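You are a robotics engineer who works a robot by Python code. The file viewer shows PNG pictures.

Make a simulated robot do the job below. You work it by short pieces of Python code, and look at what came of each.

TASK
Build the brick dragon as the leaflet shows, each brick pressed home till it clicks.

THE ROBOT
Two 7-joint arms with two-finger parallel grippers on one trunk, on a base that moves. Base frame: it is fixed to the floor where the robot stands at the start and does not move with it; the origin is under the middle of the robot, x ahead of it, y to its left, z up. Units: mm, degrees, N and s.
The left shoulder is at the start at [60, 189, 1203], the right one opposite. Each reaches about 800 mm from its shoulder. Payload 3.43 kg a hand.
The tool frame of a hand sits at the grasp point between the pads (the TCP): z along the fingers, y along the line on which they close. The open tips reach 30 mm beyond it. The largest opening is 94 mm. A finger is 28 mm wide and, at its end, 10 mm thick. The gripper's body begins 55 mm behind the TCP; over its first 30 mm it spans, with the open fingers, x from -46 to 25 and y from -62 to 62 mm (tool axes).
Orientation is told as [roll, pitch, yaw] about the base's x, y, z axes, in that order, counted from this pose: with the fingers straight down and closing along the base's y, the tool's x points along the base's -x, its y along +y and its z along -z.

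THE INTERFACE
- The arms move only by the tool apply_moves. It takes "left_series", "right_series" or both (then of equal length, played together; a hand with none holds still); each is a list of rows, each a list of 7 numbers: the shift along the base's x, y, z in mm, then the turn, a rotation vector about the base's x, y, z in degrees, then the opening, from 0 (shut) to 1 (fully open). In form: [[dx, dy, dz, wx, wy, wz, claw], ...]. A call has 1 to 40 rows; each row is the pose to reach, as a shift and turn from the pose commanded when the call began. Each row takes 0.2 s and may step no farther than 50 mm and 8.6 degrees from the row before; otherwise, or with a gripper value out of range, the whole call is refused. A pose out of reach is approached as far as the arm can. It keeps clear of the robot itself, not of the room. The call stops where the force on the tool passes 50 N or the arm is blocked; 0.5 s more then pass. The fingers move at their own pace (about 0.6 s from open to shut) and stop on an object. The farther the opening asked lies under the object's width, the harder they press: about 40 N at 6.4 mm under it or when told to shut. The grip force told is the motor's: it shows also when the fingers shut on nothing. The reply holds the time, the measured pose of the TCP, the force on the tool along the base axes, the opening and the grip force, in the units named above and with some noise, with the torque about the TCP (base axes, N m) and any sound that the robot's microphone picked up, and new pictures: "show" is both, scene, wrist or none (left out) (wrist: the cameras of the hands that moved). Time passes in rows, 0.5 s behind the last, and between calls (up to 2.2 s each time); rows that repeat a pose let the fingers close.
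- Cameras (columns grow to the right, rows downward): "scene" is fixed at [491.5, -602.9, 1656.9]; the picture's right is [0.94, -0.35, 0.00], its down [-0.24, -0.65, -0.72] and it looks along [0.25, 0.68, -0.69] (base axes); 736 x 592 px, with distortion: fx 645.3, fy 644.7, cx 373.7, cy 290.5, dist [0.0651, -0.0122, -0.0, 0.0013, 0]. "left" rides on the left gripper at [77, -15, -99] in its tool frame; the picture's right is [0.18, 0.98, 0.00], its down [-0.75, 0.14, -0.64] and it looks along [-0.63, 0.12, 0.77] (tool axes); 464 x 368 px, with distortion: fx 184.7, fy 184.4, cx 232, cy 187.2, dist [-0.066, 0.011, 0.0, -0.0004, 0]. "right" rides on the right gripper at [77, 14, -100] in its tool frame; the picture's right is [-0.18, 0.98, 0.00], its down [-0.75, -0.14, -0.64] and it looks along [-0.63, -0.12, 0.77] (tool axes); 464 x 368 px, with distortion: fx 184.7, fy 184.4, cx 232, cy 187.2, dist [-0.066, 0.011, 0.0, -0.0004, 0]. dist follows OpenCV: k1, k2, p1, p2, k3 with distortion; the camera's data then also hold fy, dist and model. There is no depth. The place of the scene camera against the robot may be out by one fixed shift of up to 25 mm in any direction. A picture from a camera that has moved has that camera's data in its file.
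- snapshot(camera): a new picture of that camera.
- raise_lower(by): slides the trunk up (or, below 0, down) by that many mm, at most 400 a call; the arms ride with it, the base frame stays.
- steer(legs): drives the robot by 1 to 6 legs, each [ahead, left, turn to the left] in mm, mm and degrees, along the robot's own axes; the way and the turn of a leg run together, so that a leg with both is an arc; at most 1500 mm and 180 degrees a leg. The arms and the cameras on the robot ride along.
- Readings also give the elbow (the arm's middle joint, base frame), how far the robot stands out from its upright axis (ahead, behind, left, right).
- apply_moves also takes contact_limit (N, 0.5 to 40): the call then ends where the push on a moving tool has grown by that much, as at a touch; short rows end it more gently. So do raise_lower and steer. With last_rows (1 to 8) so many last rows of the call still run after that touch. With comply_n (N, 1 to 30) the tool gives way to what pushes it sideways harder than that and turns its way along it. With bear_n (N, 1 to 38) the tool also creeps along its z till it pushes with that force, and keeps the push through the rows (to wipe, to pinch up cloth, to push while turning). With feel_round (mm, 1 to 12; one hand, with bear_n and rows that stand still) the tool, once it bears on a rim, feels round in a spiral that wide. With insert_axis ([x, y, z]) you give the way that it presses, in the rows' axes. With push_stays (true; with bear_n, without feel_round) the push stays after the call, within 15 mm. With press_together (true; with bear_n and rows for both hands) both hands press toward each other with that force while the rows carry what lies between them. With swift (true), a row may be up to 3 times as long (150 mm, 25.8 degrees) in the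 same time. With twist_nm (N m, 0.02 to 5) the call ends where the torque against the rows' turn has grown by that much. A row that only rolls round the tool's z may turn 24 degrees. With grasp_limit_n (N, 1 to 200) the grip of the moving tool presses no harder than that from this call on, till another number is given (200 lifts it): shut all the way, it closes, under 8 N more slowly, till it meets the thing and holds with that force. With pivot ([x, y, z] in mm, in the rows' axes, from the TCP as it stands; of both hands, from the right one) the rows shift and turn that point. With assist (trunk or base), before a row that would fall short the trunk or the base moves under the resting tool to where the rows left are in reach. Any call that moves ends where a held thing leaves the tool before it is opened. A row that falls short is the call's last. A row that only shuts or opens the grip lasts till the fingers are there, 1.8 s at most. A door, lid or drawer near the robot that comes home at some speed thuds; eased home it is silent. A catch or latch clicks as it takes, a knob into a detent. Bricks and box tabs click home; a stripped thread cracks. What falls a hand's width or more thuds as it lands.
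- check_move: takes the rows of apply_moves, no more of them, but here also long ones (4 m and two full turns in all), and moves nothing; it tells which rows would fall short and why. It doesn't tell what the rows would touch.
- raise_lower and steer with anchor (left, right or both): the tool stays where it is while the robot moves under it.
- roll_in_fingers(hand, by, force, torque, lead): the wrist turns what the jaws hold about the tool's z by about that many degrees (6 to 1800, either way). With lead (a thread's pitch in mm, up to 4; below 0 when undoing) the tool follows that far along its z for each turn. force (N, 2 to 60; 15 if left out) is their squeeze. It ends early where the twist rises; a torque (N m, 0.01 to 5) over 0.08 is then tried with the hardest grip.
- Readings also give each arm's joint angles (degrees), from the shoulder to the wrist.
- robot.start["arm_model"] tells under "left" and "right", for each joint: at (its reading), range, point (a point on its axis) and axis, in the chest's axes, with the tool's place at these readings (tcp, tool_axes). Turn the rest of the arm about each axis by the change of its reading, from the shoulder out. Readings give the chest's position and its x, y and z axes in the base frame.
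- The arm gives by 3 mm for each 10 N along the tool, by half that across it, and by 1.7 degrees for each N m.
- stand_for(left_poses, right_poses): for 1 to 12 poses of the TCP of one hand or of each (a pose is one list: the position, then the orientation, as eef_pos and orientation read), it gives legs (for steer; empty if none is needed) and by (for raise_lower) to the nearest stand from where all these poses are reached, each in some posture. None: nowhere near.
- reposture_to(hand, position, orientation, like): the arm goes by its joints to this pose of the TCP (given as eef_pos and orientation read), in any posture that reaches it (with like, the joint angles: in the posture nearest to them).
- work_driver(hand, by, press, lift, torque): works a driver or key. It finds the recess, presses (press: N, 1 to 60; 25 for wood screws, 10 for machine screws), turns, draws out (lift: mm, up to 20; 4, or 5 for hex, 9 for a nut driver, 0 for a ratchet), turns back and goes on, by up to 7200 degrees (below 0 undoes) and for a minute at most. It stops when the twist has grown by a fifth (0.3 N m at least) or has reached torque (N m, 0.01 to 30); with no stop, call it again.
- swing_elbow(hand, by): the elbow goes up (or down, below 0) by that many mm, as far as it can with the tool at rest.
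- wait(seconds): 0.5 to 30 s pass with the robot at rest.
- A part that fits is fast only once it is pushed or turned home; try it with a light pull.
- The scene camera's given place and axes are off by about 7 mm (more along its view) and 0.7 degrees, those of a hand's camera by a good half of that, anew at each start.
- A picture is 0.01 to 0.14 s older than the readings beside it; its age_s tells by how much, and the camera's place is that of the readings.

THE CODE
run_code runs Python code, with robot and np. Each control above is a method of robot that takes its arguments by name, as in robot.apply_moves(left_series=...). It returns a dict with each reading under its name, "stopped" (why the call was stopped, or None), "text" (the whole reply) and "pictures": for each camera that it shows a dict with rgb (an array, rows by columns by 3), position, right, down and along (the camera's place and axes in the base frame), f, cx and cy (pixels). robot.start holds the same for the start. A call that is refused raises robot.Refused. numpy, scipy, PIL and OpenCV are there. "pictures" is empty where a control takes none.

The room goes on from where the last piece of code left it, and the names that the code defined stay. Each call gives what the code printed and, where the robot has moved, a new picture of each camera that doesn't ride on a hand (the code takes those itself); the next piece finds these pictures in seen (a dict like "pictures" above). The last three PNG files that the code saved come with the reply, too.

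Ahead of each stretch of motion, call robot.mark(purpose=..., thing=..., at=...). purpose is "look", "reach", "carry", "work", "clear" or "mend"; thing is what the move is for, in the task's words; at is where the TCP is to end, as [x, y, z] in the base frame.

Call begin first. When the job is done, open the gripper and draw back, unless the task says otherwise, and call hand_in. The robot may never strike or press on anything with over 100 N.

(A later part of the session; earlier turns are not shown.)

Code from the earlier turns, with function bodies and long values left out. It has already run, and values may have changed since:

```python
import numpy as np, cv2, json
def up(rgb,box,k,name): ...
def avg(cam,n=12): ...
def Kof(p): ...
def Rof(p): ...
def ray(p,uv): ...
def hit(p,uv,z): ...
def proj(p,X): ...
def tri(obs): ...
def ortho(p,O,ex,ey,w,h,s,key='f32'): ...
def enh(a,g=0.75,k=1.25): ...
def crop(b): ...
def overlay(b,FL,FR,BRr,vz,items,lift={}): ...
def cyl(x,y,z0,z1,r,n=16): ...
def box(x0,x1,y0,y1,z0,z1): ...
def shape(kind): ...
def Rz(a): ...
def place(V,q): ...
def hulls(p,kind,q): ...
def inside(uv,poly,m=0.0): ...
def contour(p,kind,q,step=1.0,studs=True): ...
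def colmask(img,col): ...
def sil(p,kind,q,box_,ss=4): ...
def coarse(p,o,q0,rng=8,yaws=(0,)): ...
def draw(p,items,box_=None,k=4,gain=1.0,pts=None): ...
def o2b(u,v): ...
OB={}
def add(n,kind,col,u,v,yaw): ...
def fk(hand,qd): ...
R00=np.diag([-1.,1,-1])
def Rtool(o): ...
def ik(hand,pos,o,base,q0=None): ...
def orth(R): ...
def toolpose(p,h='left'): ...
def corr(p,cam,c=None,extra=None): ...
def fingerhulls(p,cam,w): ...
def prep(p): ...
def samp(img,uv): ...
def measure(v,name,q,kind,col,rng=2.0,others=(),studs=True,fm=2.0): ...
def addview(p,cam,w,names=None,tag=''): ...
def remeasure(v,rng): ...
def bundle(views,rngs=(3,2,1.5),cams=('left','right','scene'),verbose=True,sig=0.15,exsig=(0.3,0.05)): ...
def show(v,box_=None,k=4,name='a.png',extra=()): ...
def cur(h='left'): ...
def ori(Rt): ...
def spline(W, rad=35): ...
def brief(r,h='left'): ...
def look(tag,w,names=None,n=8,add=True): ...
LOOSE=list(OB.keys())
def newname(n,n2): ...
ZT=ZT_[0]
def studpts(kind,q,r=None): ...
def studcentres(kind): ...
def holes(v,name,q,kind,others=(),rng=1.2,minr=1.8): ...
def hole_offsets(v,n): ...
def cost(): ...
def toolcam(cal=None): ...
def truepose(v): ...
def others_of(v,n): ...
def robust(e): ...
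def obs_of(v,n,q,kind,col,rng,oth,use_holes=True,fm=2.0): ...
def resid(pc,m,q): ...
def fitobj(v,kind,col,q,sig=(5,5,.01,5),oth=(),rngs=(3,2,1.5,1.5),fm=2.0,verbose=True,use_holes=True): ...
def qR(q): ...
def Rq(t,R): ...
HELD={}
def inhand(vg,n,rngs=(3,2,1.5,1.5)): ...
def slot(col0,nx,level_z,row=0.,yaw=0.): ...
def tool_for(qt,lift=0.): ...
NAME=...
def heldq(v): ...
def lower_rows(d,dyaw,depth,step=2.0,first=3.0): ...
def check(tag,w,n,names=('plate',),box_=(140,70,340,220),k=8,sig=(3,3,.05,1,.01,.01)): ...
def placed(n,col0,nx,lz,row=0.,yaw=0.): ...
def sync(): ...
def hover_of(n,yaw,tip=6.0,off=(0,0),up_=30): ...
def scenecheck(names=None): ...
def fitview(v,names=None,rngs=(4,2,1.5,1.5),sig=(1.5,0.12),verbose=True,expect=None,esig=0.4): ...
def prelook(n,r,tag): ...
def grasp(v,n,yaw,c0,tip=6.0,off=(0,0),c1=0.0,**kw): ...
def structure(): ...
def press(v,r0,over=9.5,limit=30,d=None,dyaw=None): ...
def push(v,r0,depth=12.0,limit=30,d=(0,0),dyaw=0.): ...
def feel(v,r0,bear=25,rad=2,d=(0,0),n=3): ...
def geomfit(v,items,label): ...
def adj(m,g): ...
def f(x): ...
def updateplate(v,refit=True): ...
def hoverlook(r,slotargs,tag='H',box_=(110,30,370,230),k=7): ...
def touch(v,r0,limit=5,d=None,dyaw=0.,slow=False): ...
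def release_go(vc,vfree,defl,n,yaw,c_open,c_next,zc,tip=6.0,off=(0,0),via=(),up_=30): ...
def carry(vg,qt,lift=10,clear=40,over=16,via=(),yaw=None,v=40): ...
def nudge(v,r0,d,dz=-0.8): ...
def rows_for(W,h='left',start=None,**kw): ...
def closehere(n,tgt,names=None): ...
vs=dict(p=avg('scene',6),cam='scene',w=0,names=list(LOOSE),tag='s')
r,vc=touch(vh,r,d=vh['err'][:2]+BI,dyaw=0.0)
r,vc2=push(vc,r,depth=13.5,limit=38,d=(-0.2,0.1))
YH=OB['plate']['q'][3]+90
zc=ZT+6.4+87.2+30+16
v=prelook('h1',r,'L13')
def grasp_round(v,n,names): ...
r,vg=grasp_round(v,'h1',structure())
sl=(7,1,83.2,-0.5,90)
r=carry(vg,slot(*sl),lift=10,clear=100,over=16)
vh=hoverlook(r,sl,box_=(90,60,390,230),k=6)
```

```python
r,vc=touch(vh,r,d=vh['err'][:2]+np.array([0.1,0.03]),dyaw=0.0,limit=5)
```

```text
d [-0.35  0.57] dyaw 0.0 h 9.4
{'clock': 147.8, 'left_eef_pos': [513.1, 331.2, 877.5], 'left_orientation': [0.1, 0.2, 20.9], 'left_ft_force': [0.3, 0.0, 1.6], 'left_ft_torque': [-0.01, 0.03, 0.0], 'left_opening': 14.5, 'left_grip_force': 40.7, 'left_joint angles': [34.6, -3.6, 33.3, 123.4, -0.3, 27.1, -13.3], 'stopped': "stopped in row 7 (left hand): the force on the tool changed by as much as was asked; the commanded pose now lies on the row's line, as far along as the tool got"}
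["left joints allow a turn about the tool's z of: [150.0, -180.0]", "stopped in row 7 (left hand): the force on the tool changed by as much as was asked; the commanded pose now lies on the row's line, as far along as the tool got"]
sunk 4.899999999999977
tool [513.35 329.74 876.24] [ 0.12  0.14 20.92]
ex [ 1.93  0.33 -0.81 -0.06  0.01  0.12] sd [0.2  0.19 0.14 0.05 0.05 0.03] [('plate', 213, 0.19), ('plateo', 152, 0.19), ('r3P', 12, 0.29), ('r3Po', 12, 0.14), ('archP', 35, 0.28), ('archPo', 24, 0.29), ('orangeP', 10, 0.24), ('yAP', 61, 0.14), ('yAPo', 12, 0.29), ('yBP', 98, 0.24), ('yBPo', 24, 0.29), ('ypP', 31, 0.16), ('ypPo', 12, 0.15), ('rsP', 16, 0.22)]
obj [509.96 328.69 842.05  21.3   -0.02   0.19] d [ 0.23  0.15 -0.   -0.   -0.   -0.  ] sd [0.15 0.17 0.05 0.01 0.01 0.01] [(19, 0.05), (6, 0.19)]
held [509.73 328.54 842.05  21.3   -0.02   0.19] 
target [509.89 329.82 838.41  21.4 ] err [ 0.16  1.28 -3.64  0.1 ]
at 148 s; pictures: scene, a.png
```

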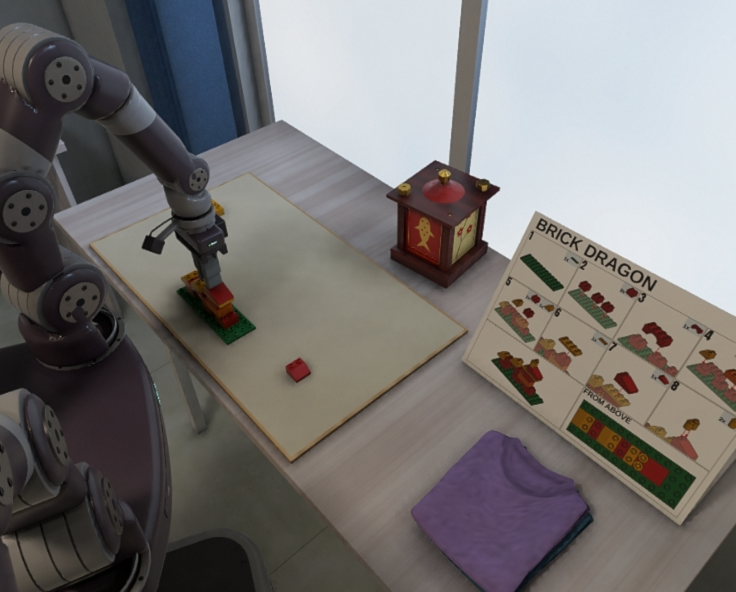

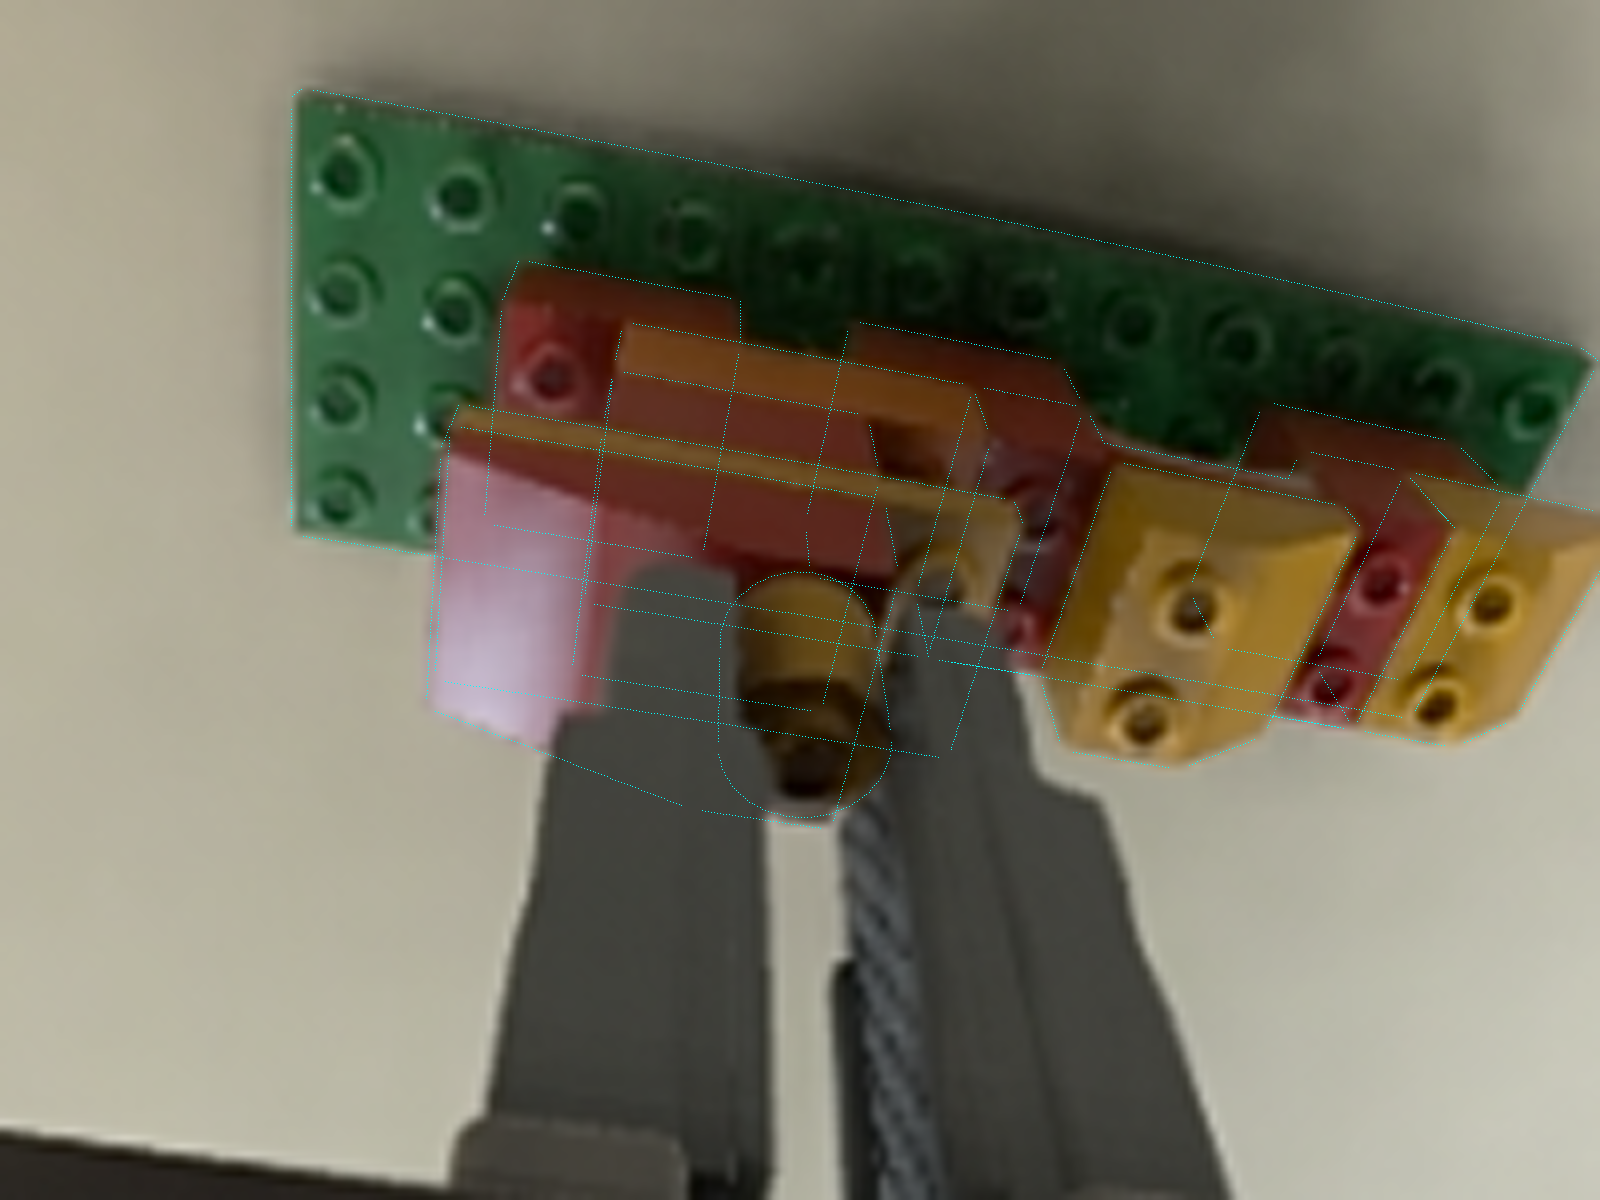

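```python
r,vc=nudge(vc,r,(0.15,1.25),-1.2)
```

```text
{'clock': 148.7, 'left_eef_pos': [513.3, 332.0, 875.3], 'left_orientation': [0.1, 0.2, 20.9], 'left_ft_force': [-1.0, -0.1, 0.1], 'left_ft_torque': [-0.01, -0.01, 0.01], 'left_opening': 14.5, 'left_grip_force': 40.1, 'left_joint angles': [34.9, -3.3, 33.4, 123.2, -0.2, 27.0, -13.7], 'stopped': None}
["left joints allow a turn about the tool's z of: [150.0, -180.0]"]
sunk 2.2000000000000455
tool [514.29 332.58 874.95] [ 0.15  0.21 20.94]
ex [ 1.1  -1.33 -0.59 -0.09  0.01  0.13] sd [0.2  0.19 0.14 0.05 0.05 0.04] [('plate', 231, 0.27), ('plateo', 148, 0.2), ('r3P', 12, 0.26), ('r3Po', 12, 0.07), ('archP', 34, 0.16), ('archPo', 24, 0.49), ('orangeP', 10, 0.35), ('yAP', 60, 0.15), ('yAPo', 12, 0.36), ('yBP', 98, 0.27), ('yBPo', 24, 0.28), ('ypP', 31, 0.23), ('ypPo', 8, 0.33), ('rsP', 18, 0.23)]
obj [510.01 329.85 840.97  21.33  -0.01   0.27] d [ 0.22  0.19  0.   -0.    0.    0.  ] sd [0.17 0.22 0.05 0.01 0.01 0.01] [(20, 0.1)]
held [509.79 329.66 840.97  21.33  -0.01   0.27] 
target [509.89 329.82 838.41  21.4 ] err [ 0.1   0.16 -2.56  0.06]
at 149 s; pictures: scene, a.png
```

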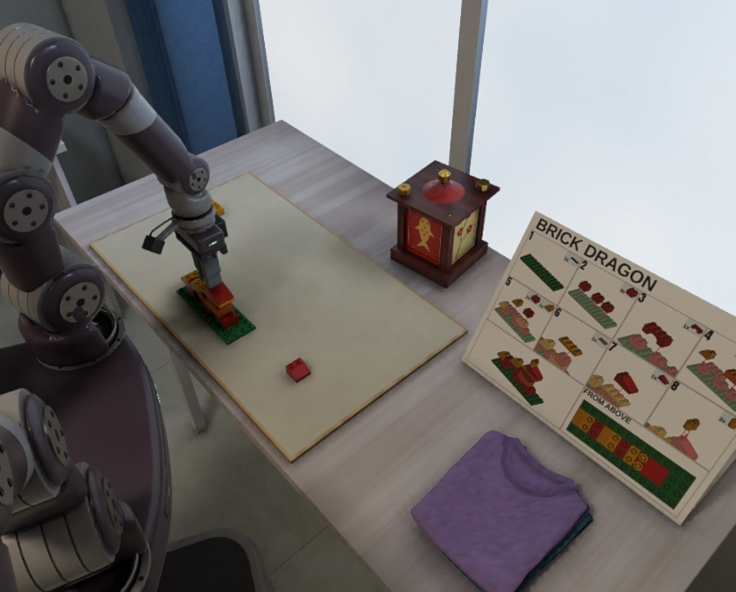

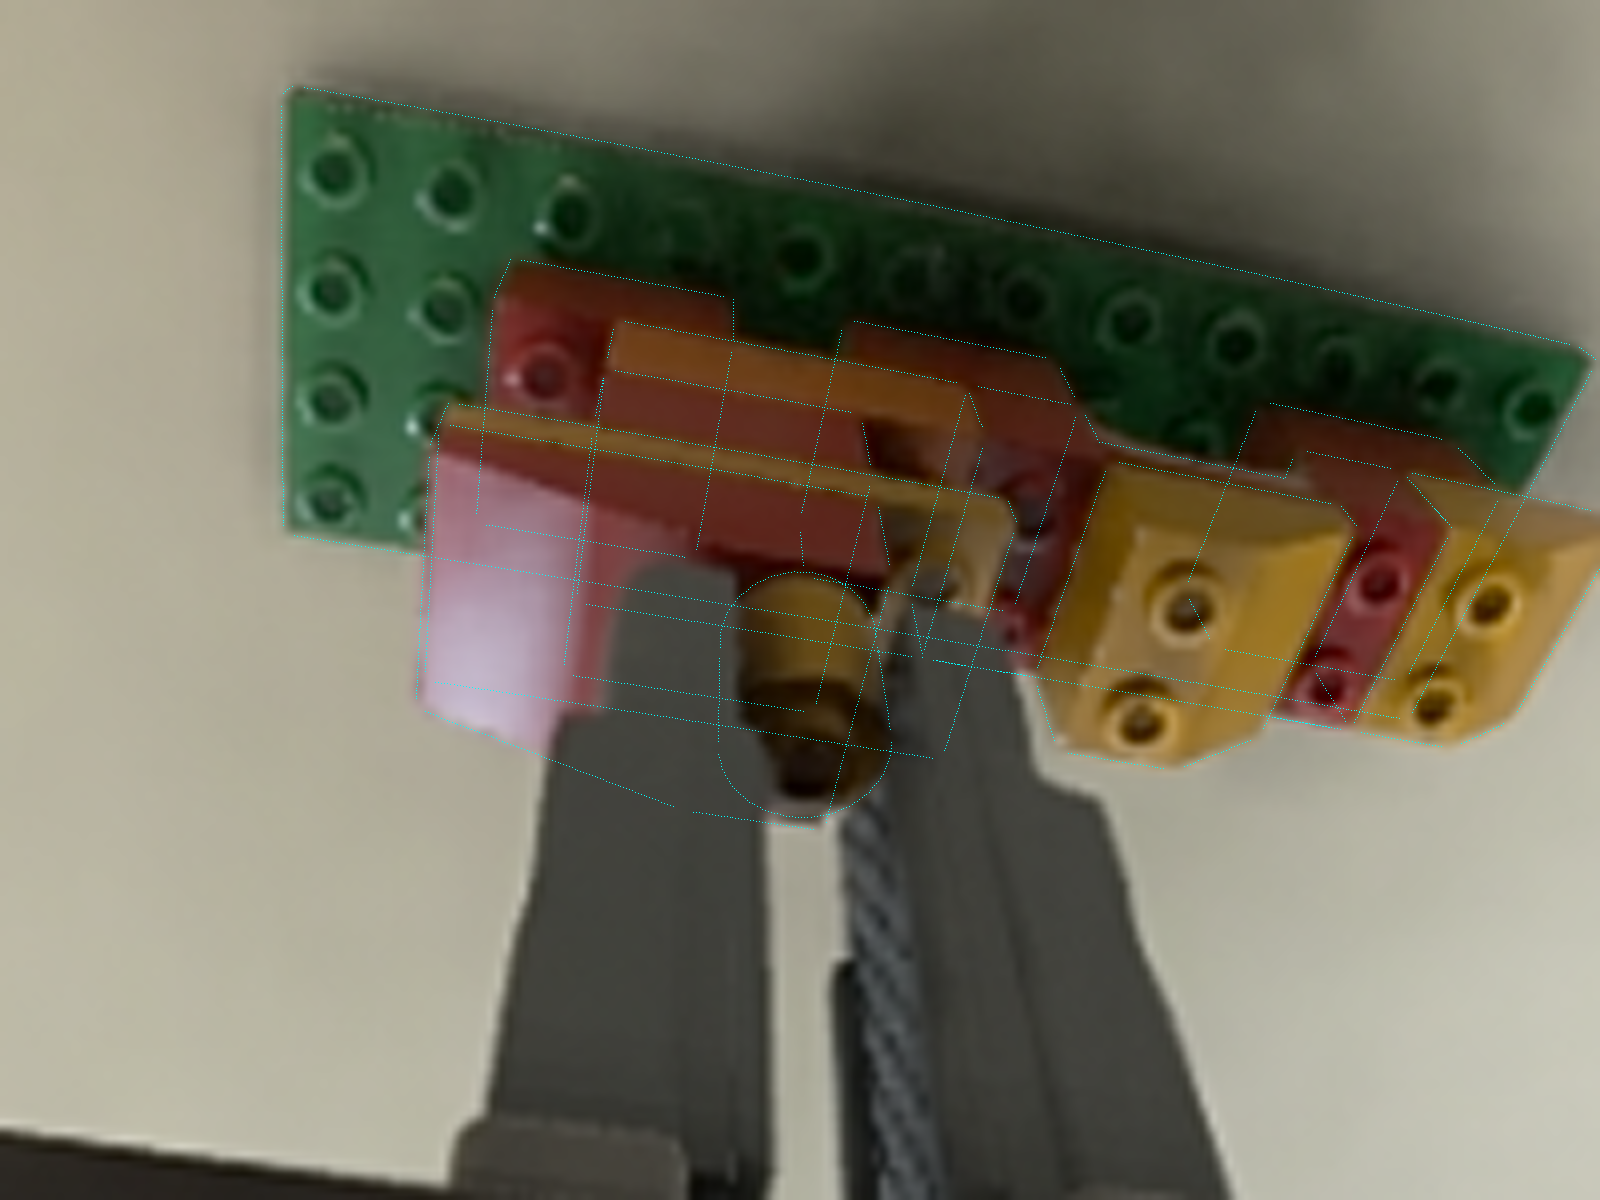

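```python
r,vc2=push(vc,r,depth=8,limit=22)
```

```text
{'clock': 150.2, 'left_eef_pos': [513.7, 332.3, 872.8], 'left_orientation': [0.3, 0.2, 21.1], 'left_ft_force': [-1.5, 1.5, 15.8], 'left_ft_torque': [0.11, 0.09, -0.02], 'left_opening': 14.5, 'left_grip_force': 39.9, 'left_joint angles': [35.0, -2.7, 33.8, 122.9, -0.4, 26.2, -13.6], 'stopped': None}
["left joints allow a turn about the tool's z of: [150.0, -180.0]", 'heard: click']
sunk 2.5
tool [512.86 332.64 872.83] [ 0.17  0.16 20.94]
ex [ 2.58 -1.43 -1.7  -0.08  0.01  0.15] sd [0.19 0.19 0.14 0.05 0.05 0.03] [('plate', 221, 0.2), ('plateo', 160, 0.18), ('r3P', 12, 0.43), ('r3Po', 12, 0.11), ('archP', 36, 0.4), ('archPo', 20, 0.38), ('orangeP', 10, 0.38), ('yAP', 67, 0.14), ('yAPo', 10, 0.26), ('yBP', 94, 0.27), ('yBPo', 24, 0.26), ('ypP', 30, 0.16), ('rsP', 23, 0.17)]
obj [510.23 329.97 837.73  21.36   0.02   0.22] d [ 0.38  0.27 -0.   -0.    0.   -0.  ] sd [0.17 0.26 0.05 0.01 0.01 0.01] [(21, 0.16)]
held [509.85 329.7  837.74  21.36   0.02   0.22] 
target [509.89 329.82 838.41  21.4 ] err [0.04 0.13 0.68 0.04]
deflection 4.8 by force 6.2
at 150 s; pictures: scene, a.png
```

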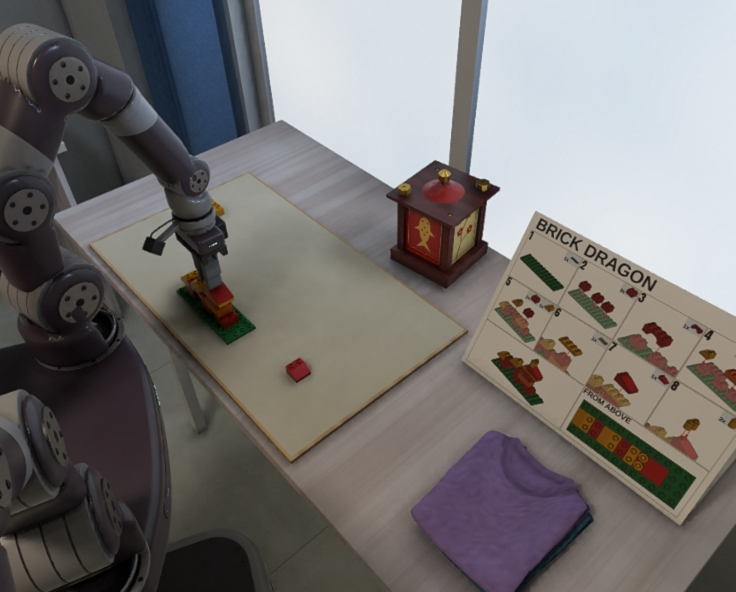

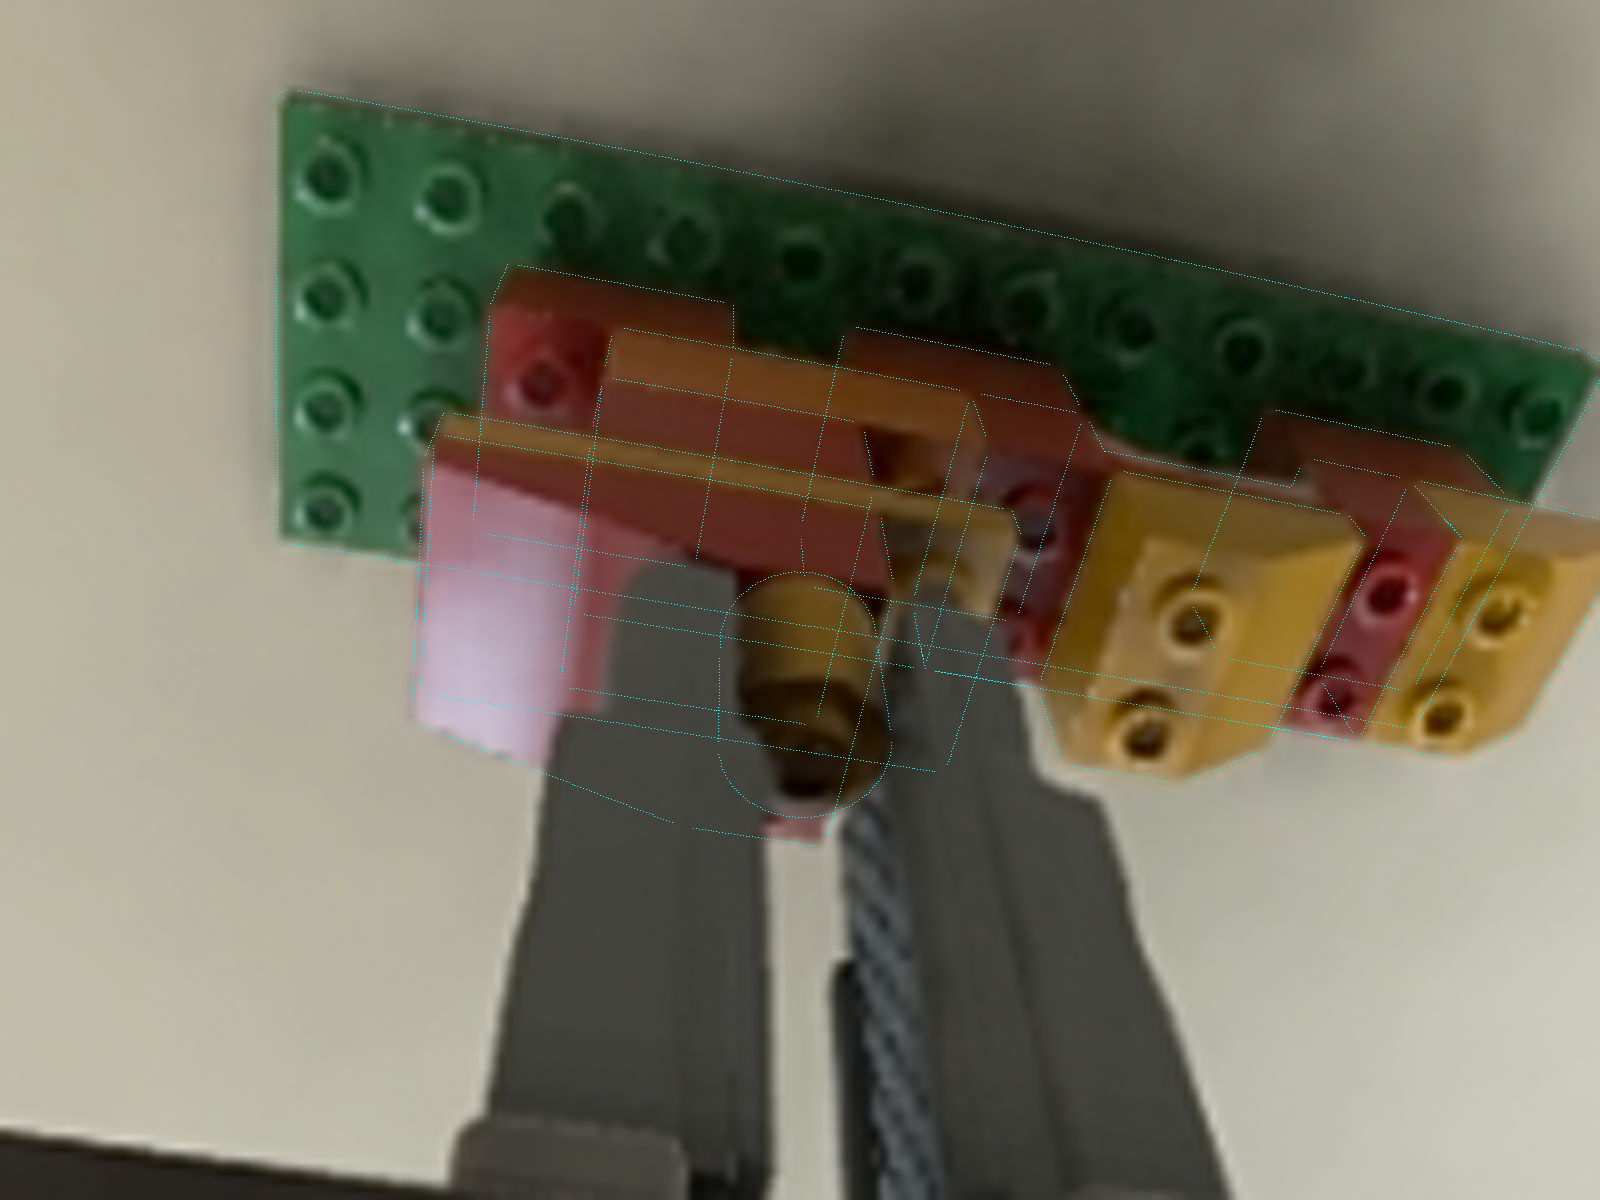

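```python
placed('h1',7,1,83.2,-0.5,90)
zc=ZT+6.4+106.4+30+24
r=release_go(vc2,vc,5.2,'h2',YH,0.33,0.33,zc=zc,tip=3.5,off=(4.3,0),via=[[516,420,zc-6,YH]])
v=prelook('h2',r,'L14')
vs=dict(p=avg('scene',6),cam='scene',w=0,names=list(LOOSE),tag='s'); updateplate(vs)
```

```text
left hand would fall short: row 13, 14 (row 13: joint 6 at its end (1 is at the shoulder); short by 9.0 mm and 0.0 degrees; the last pose is in reach with the trunk moved by 50.0 mm; with assist the robot looks for a place from which the rows are in reach)
Traceback (most recent call last):
  File "code72", line 4, in <module>
    r=release_go(vc2,vc,5.2,'h2',YH,0.33,0.33,zc=zc,tip=3.5,off=(4.3,0),via=[[516,420,zc-6,YH]])
  File "code50", line 9, in release_go
    if 'every row' not in c['text']: print(c['text']); raise RuntimeError('reach')
                                                       ^^^^^^^^^^^^^^^^^^^^^^^^^^^
RuntimeError: reach
at 150 s; pictures: scene
```

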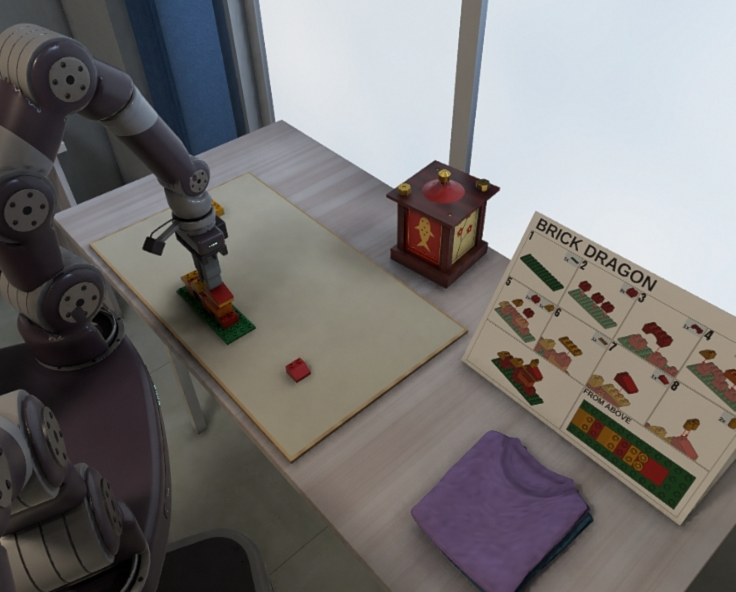

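```python
T,_=truepose(vc2)
robot.mark(purpose="clear",thing="yellow round brick",at=[float(T[0]),float(T[1]),float(T[2]+45)])
r=robot.apply_moves(left_series=[[0,0,4.9,0,0,0,0],[0,0,4.9,0,0,0,0.33]]); brief(r)
r=robot.raise_lower(by=45); brief(r)
vu=look('U',r['left_opening'],add=False); fitview(vu,structure(),rngs=(5,3,2,1.5),sig=(3,0.06)); show(vu,(90,40,390,230),6,name='b.png')
st=truepose(vu); H_=hover_of('h2',YH,3.5,(4.3,0),30)
rows=rows_for([0.33,[516,430,st[0][2]-8,YH,0.33],np.r_[H_[:2],H_[2]+14,YH,0.33],np.r_[H_,YH,0.33]],start=st,v=42,rad=25)
c=robot.check_move(left_series=rows); print(c['text'])
if 'every row' in c['text']:
    robot.mark(purpose="reach",thing=NAME['h2'],at=[float(a) for a in H_-[0,0,30]])
    r=robot.apply_moves(left_series=rows); brief(r)
    v=prelook('h2',r,'L14')
    vs=dict(p=avg('scene',6),cam='scene',w=0,names=list(LOOSE),tag='s'); updateplate(vs)
```

```text
{'clock': 150.9, 'left_eef_pos': [514.0, 332.7, 872.5], 'left_orientation': [0.3, 0.1, 20.8], 'left_ft_force': [0.5, -0.9, -0.6], 'left_ft_torque': [-0.01, -0.02, 0.01], 'left_opening': 30.7, 'left_grip_force': 0.0, 'left_joint angles': [34.9, -2.9, 33.8, 123.1, -0.6, 26.1, -13.3], 'stopped': None}
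["left joints allow a turn about the tool's z of: [150.0, -180.0]"]
{'clock': 152.0, 'left_eef_pos': [513.8, 333.2, 917.4], 'left_orientation': [0.3, 0.1, 20.8], 'left_ft_force': [-0.1, -0.3, -0.3], 'left_ft_torque': [0.01, 0.0, 0.02], 'left_opening': 30.7, 'left_grip_force': 0.1, 'left_joint angles': [34.8, -3.3, 33.8, 123.2, -0.6, 26.4, -13.3], 'stopped': None}
tool [514.29 332.32 916.74] [ 0.19  0.08 20.94]
ex [ 0.98 -1.18 -0.97 -0.04  0.04  0.11] sd [0.23 0.21 0.18 0.05 0.05 0.04] [('plate', 194, 0.21), ('plateo', 112, 0.3), ('r3P', 8, 0.2), ('archP', 32, 0.18), ('archPo', 12, 0.35), ('orangeP', 8, 0.35), ('yAP', 56, 0.13), ('yBP', 86, 0.24), ('yBPo', 24, 0.29), ('ypP', 39, 0.24), ('ypPo', 12, 0.2), ('rsP', 54, 0.09), ('h1P', 6, 0.03), ('h1Po', 12, 0.08)]
every row is in reach
{'clock': 154.8, 'left_eef_pos': [517.4, 693.2, 814.8], 'left_orientation': [-0.2, 0.4, 21.4], 'left_ft_force': [-0.7, -0.7, -0.1], 'left_ft_torque': [0.05, 0.0, -0.03], 'left_opening': 30.7, 'left_grip_force': 0.1, 'left_joint angles': [67.3, 64.5, 11.1, 49.4, -0.2, 55.4, -45.7], 'stopped': None}
["left joints allow a turn about the tool's z of: [120.0, -210.0]"]
tool [517.93 691.48 813.6 ] [-0.21  0.48 21.43]
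ex [ 0.82  2.06 -0.7   0.04  0.   -0.01] sd [0.44 0.39 0.53 0.12 0.12 0.11] [('xy', 79, 0.12)]
obj [514.38 688.92 748.81  21.4 ] d [ 0.01  0.06  0.   -0.  ] sd [0.11 0.11 0.01 0.01] [(61, 0.16), (12, 0.25)]
obj [514.36 688.89 748.81  21.4 ] d [-0.01  0.03 -0.   -0.  ] sd [0.11 0.11 0.01 0.01] [(61, 0.16), (12, 0.21)]
plate [508.73 356.72 748.81 -68.86] moved [ 0.16  1.64  0.   -0.26]
at 155 s; pictures: scene, b.png, a.png
```

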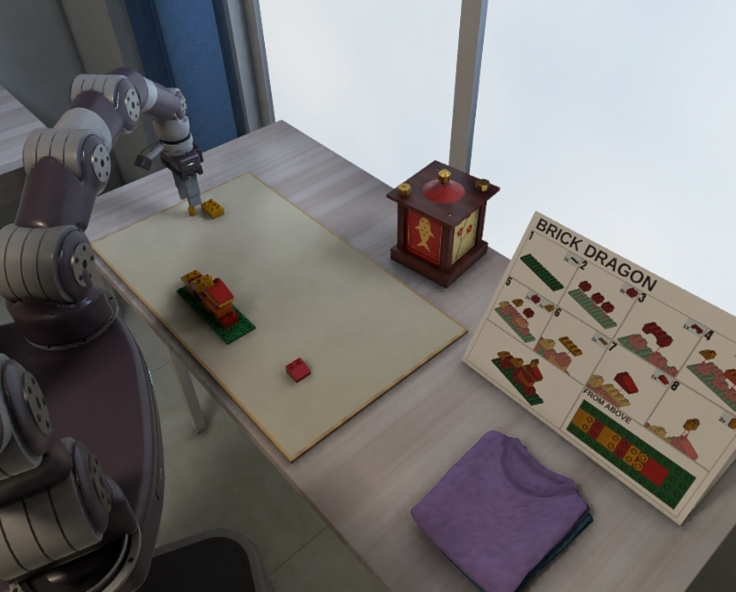

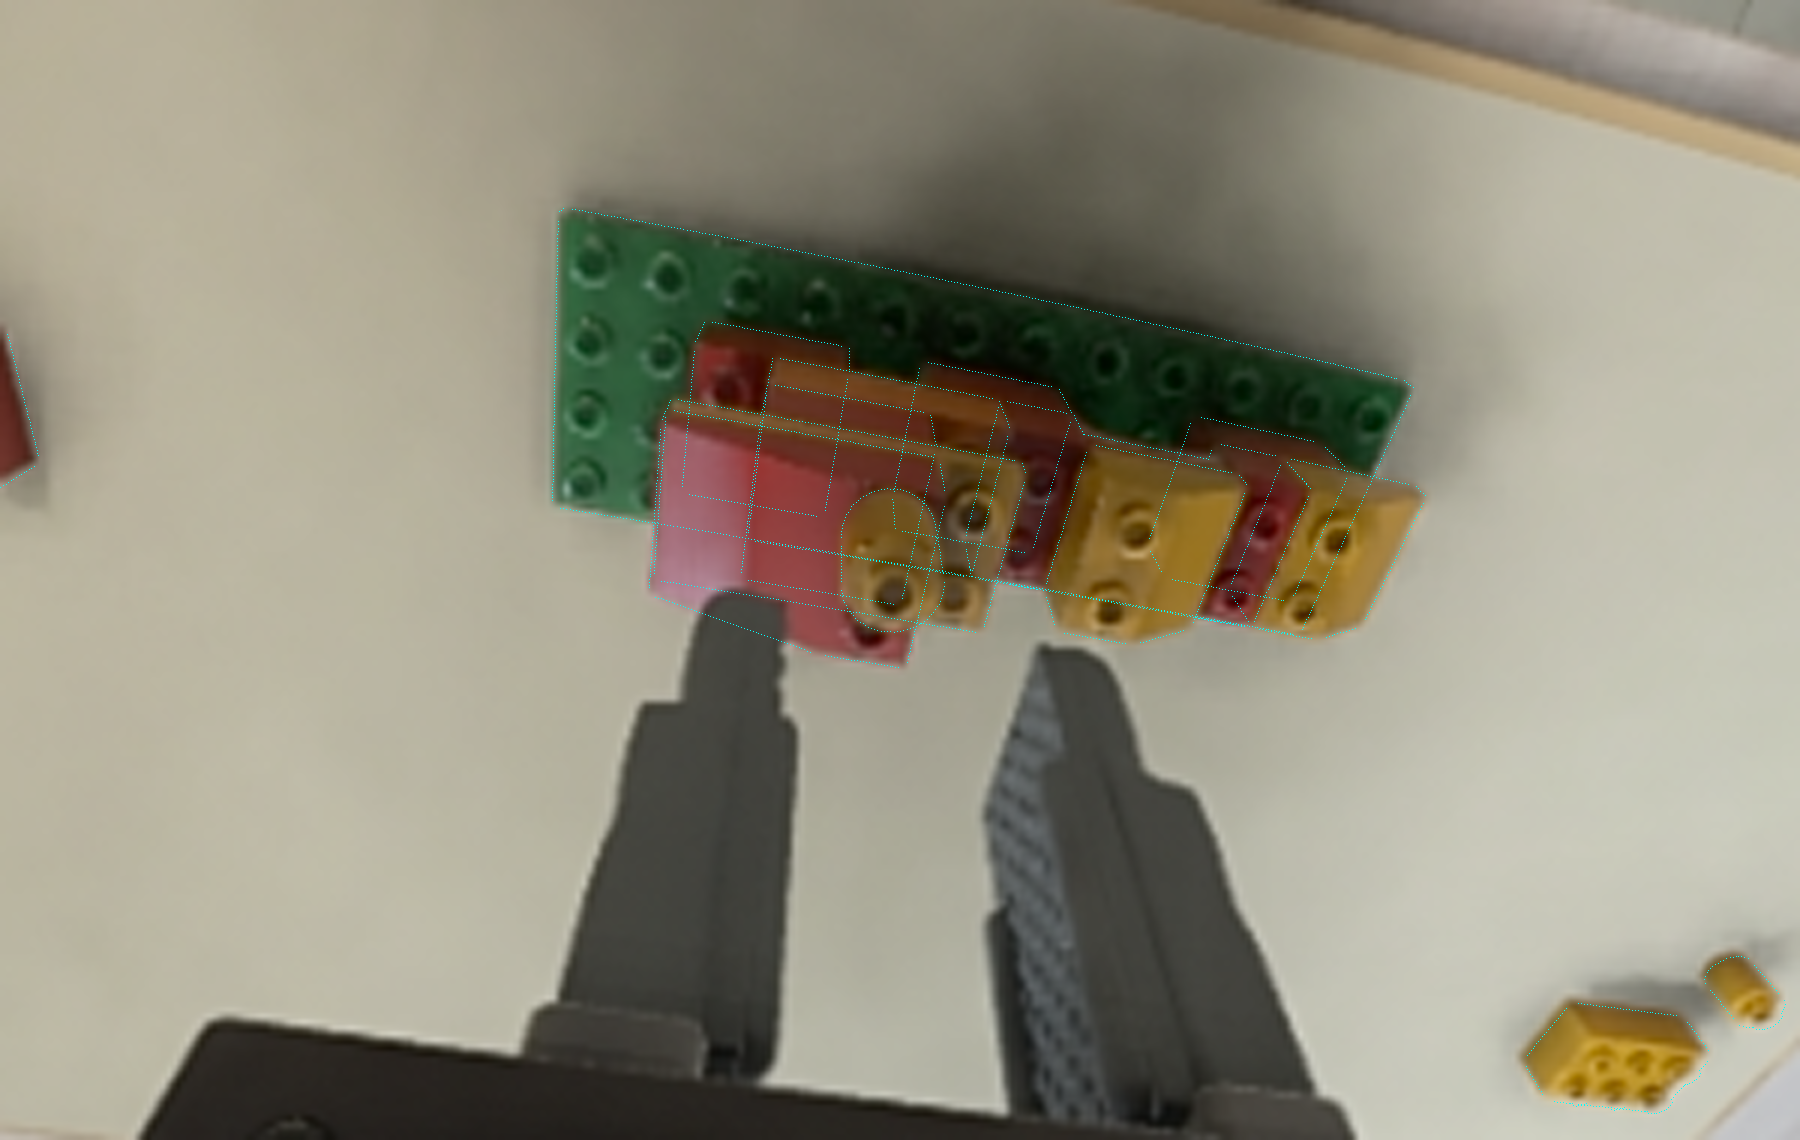

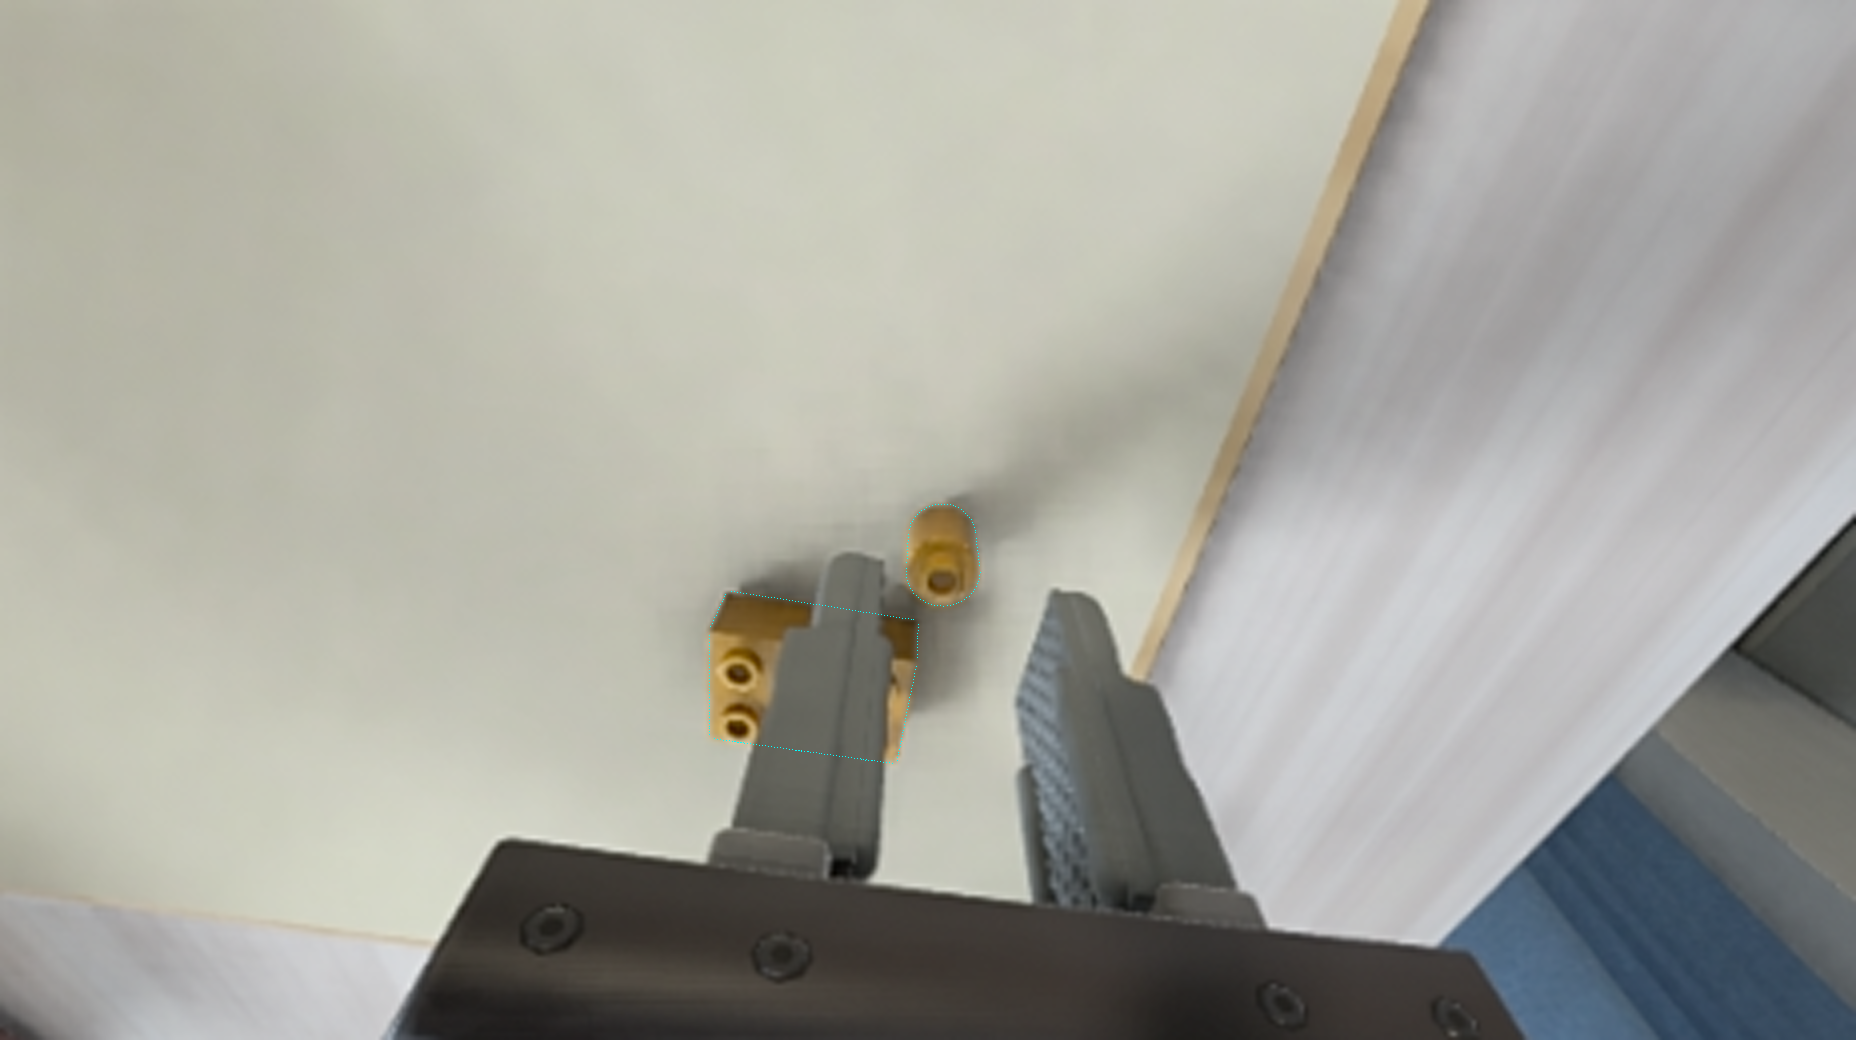

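```python
r,vg=grasp_round(v,'h2',['xy'])
```

```text
shift [ -0.2  -3.8 -30.5]
{'clock': 156.9, 'left_eef_pos': [516.7, 688.9, 783.5], 'left_orientation': [0.3, 0.0, 21.3], 'left_ft_force': [0.9, 1.0, -1.1], 'left_ft_torque': [0.02, -0.01, 0.0], 'left_opening': 14.8, 'left_grip_force': 40.4, 'left_joint angles': [67.2, 66.6, 12.6, 49.3, -0.3, 51.3, -45.5], 'stopped': None}
["left joints allow a turn about the tool's z of: [120.0, -210.0]"]
tool [517.89 689.15 783.29] [ 0.29  0.07 21.43]
ex [ 0.38  0.82 -0.99  0.    0.   -0.  ] sd [0.29 0.18 0.31 0.06 0.06 0.06] [('xy', 67, 0.1), ('xyo', 22, 0.6)]
tool vs aim [-0.35  0.17 -0.02]
obj [514.67 689.09 748.81  21.4 ] d [0.31 0.2  0.   0.  ] sd [0.14 0.16 0.01 0.01] [(21, 0.21), (12, 0.17)]
in hand [ 3.64  0.32 33.49] [-0.03 -0.29 -0.07]
at 157 s; pictures: scene, b.png
```

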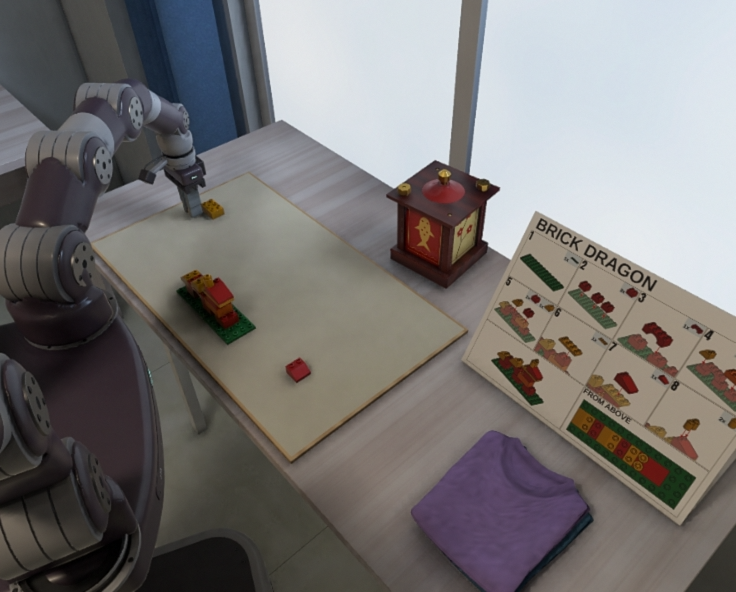

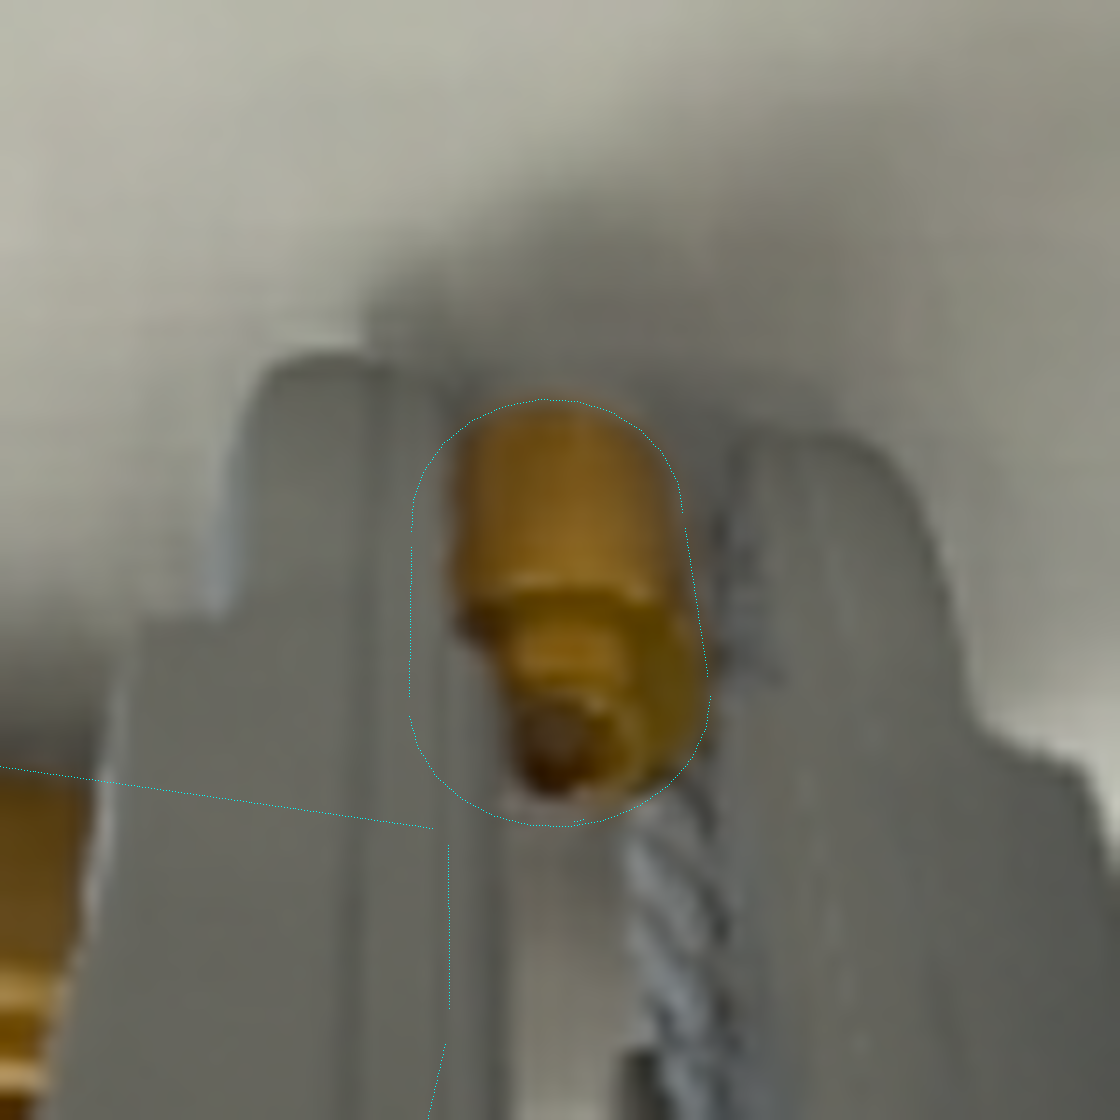

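```python
sl=(7,1,83.2,0.5,90)
qh=slot(7,1,83.2,0.5+4/16,90); T1,_=tool_for(qh,10)
r=carry(vg,qh,lift=10,clear=36,over=30,via=[[530,450,T1[2]+26,YH]])
vh=hoverlook(r,sl,box_=(140,70,340,220),k=8)
```

```text
{'clock': 159.9, 'left_eef_pos': [531.2, 338.7, 883.1], 'left_orientation': [-0.2, -0.1, 21.4], 'left_ft_force': [-0.1, -0.3, -0.4], 'left_ft_torque': [0.0, -0.04, -0.01], 'left_opening': 14.8, 'left_grip_force': 40.1, 'left_joint angles': [34.1, 2.9, 38.1, 117.5, 0.7, 21.4, -13.2], 'stopped': None}
["left joints allow a turn about the tool's z of: [160.0, -180.0]"]
tool [531.38 338.48 882.29] [-0.28 -0.04 21.5 ]
ex [ 1.31  0.18 -0.78 -0.07  0.05 -0.07] sd [0.18 0.17 0.13 0.04 0.05 0.03] [('plate', 243, 0.22), ('plateo', 162, 0.22), ('r3P', 9, 0.56), ('archP', 36, 0.15), ('archPo', 24, 0.35), ('orangeP', 10, 0.2), ('yAP', 61, 0.25), ('yAPo', 24, 0.31), ('yBP', 113, 0.3), ('yBPo', 24, 0.18), ('ypP', 51, 0.22), ('ypPo', 12, 0.15), ('rsP', 42, 0.25), ('h1Po', 12, 0.25)]
obj [526.9  336.81 847.9   21.4   -0.62  -0.04] d [-2.3  -0.42 -0.   -0.    0.    0.  ] sd [0.49 0.35 0.05 0.01 0.01 0.01] [(8, 0.64)]
held [529.2  337.23 847.9   21.4   -0.62  -0.04] 
target [524.85 337.22 838.41  21.14] err [-4.35 -0.01 -9.49 -0.26]
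at 160 s; pictures: scene, a.png
```

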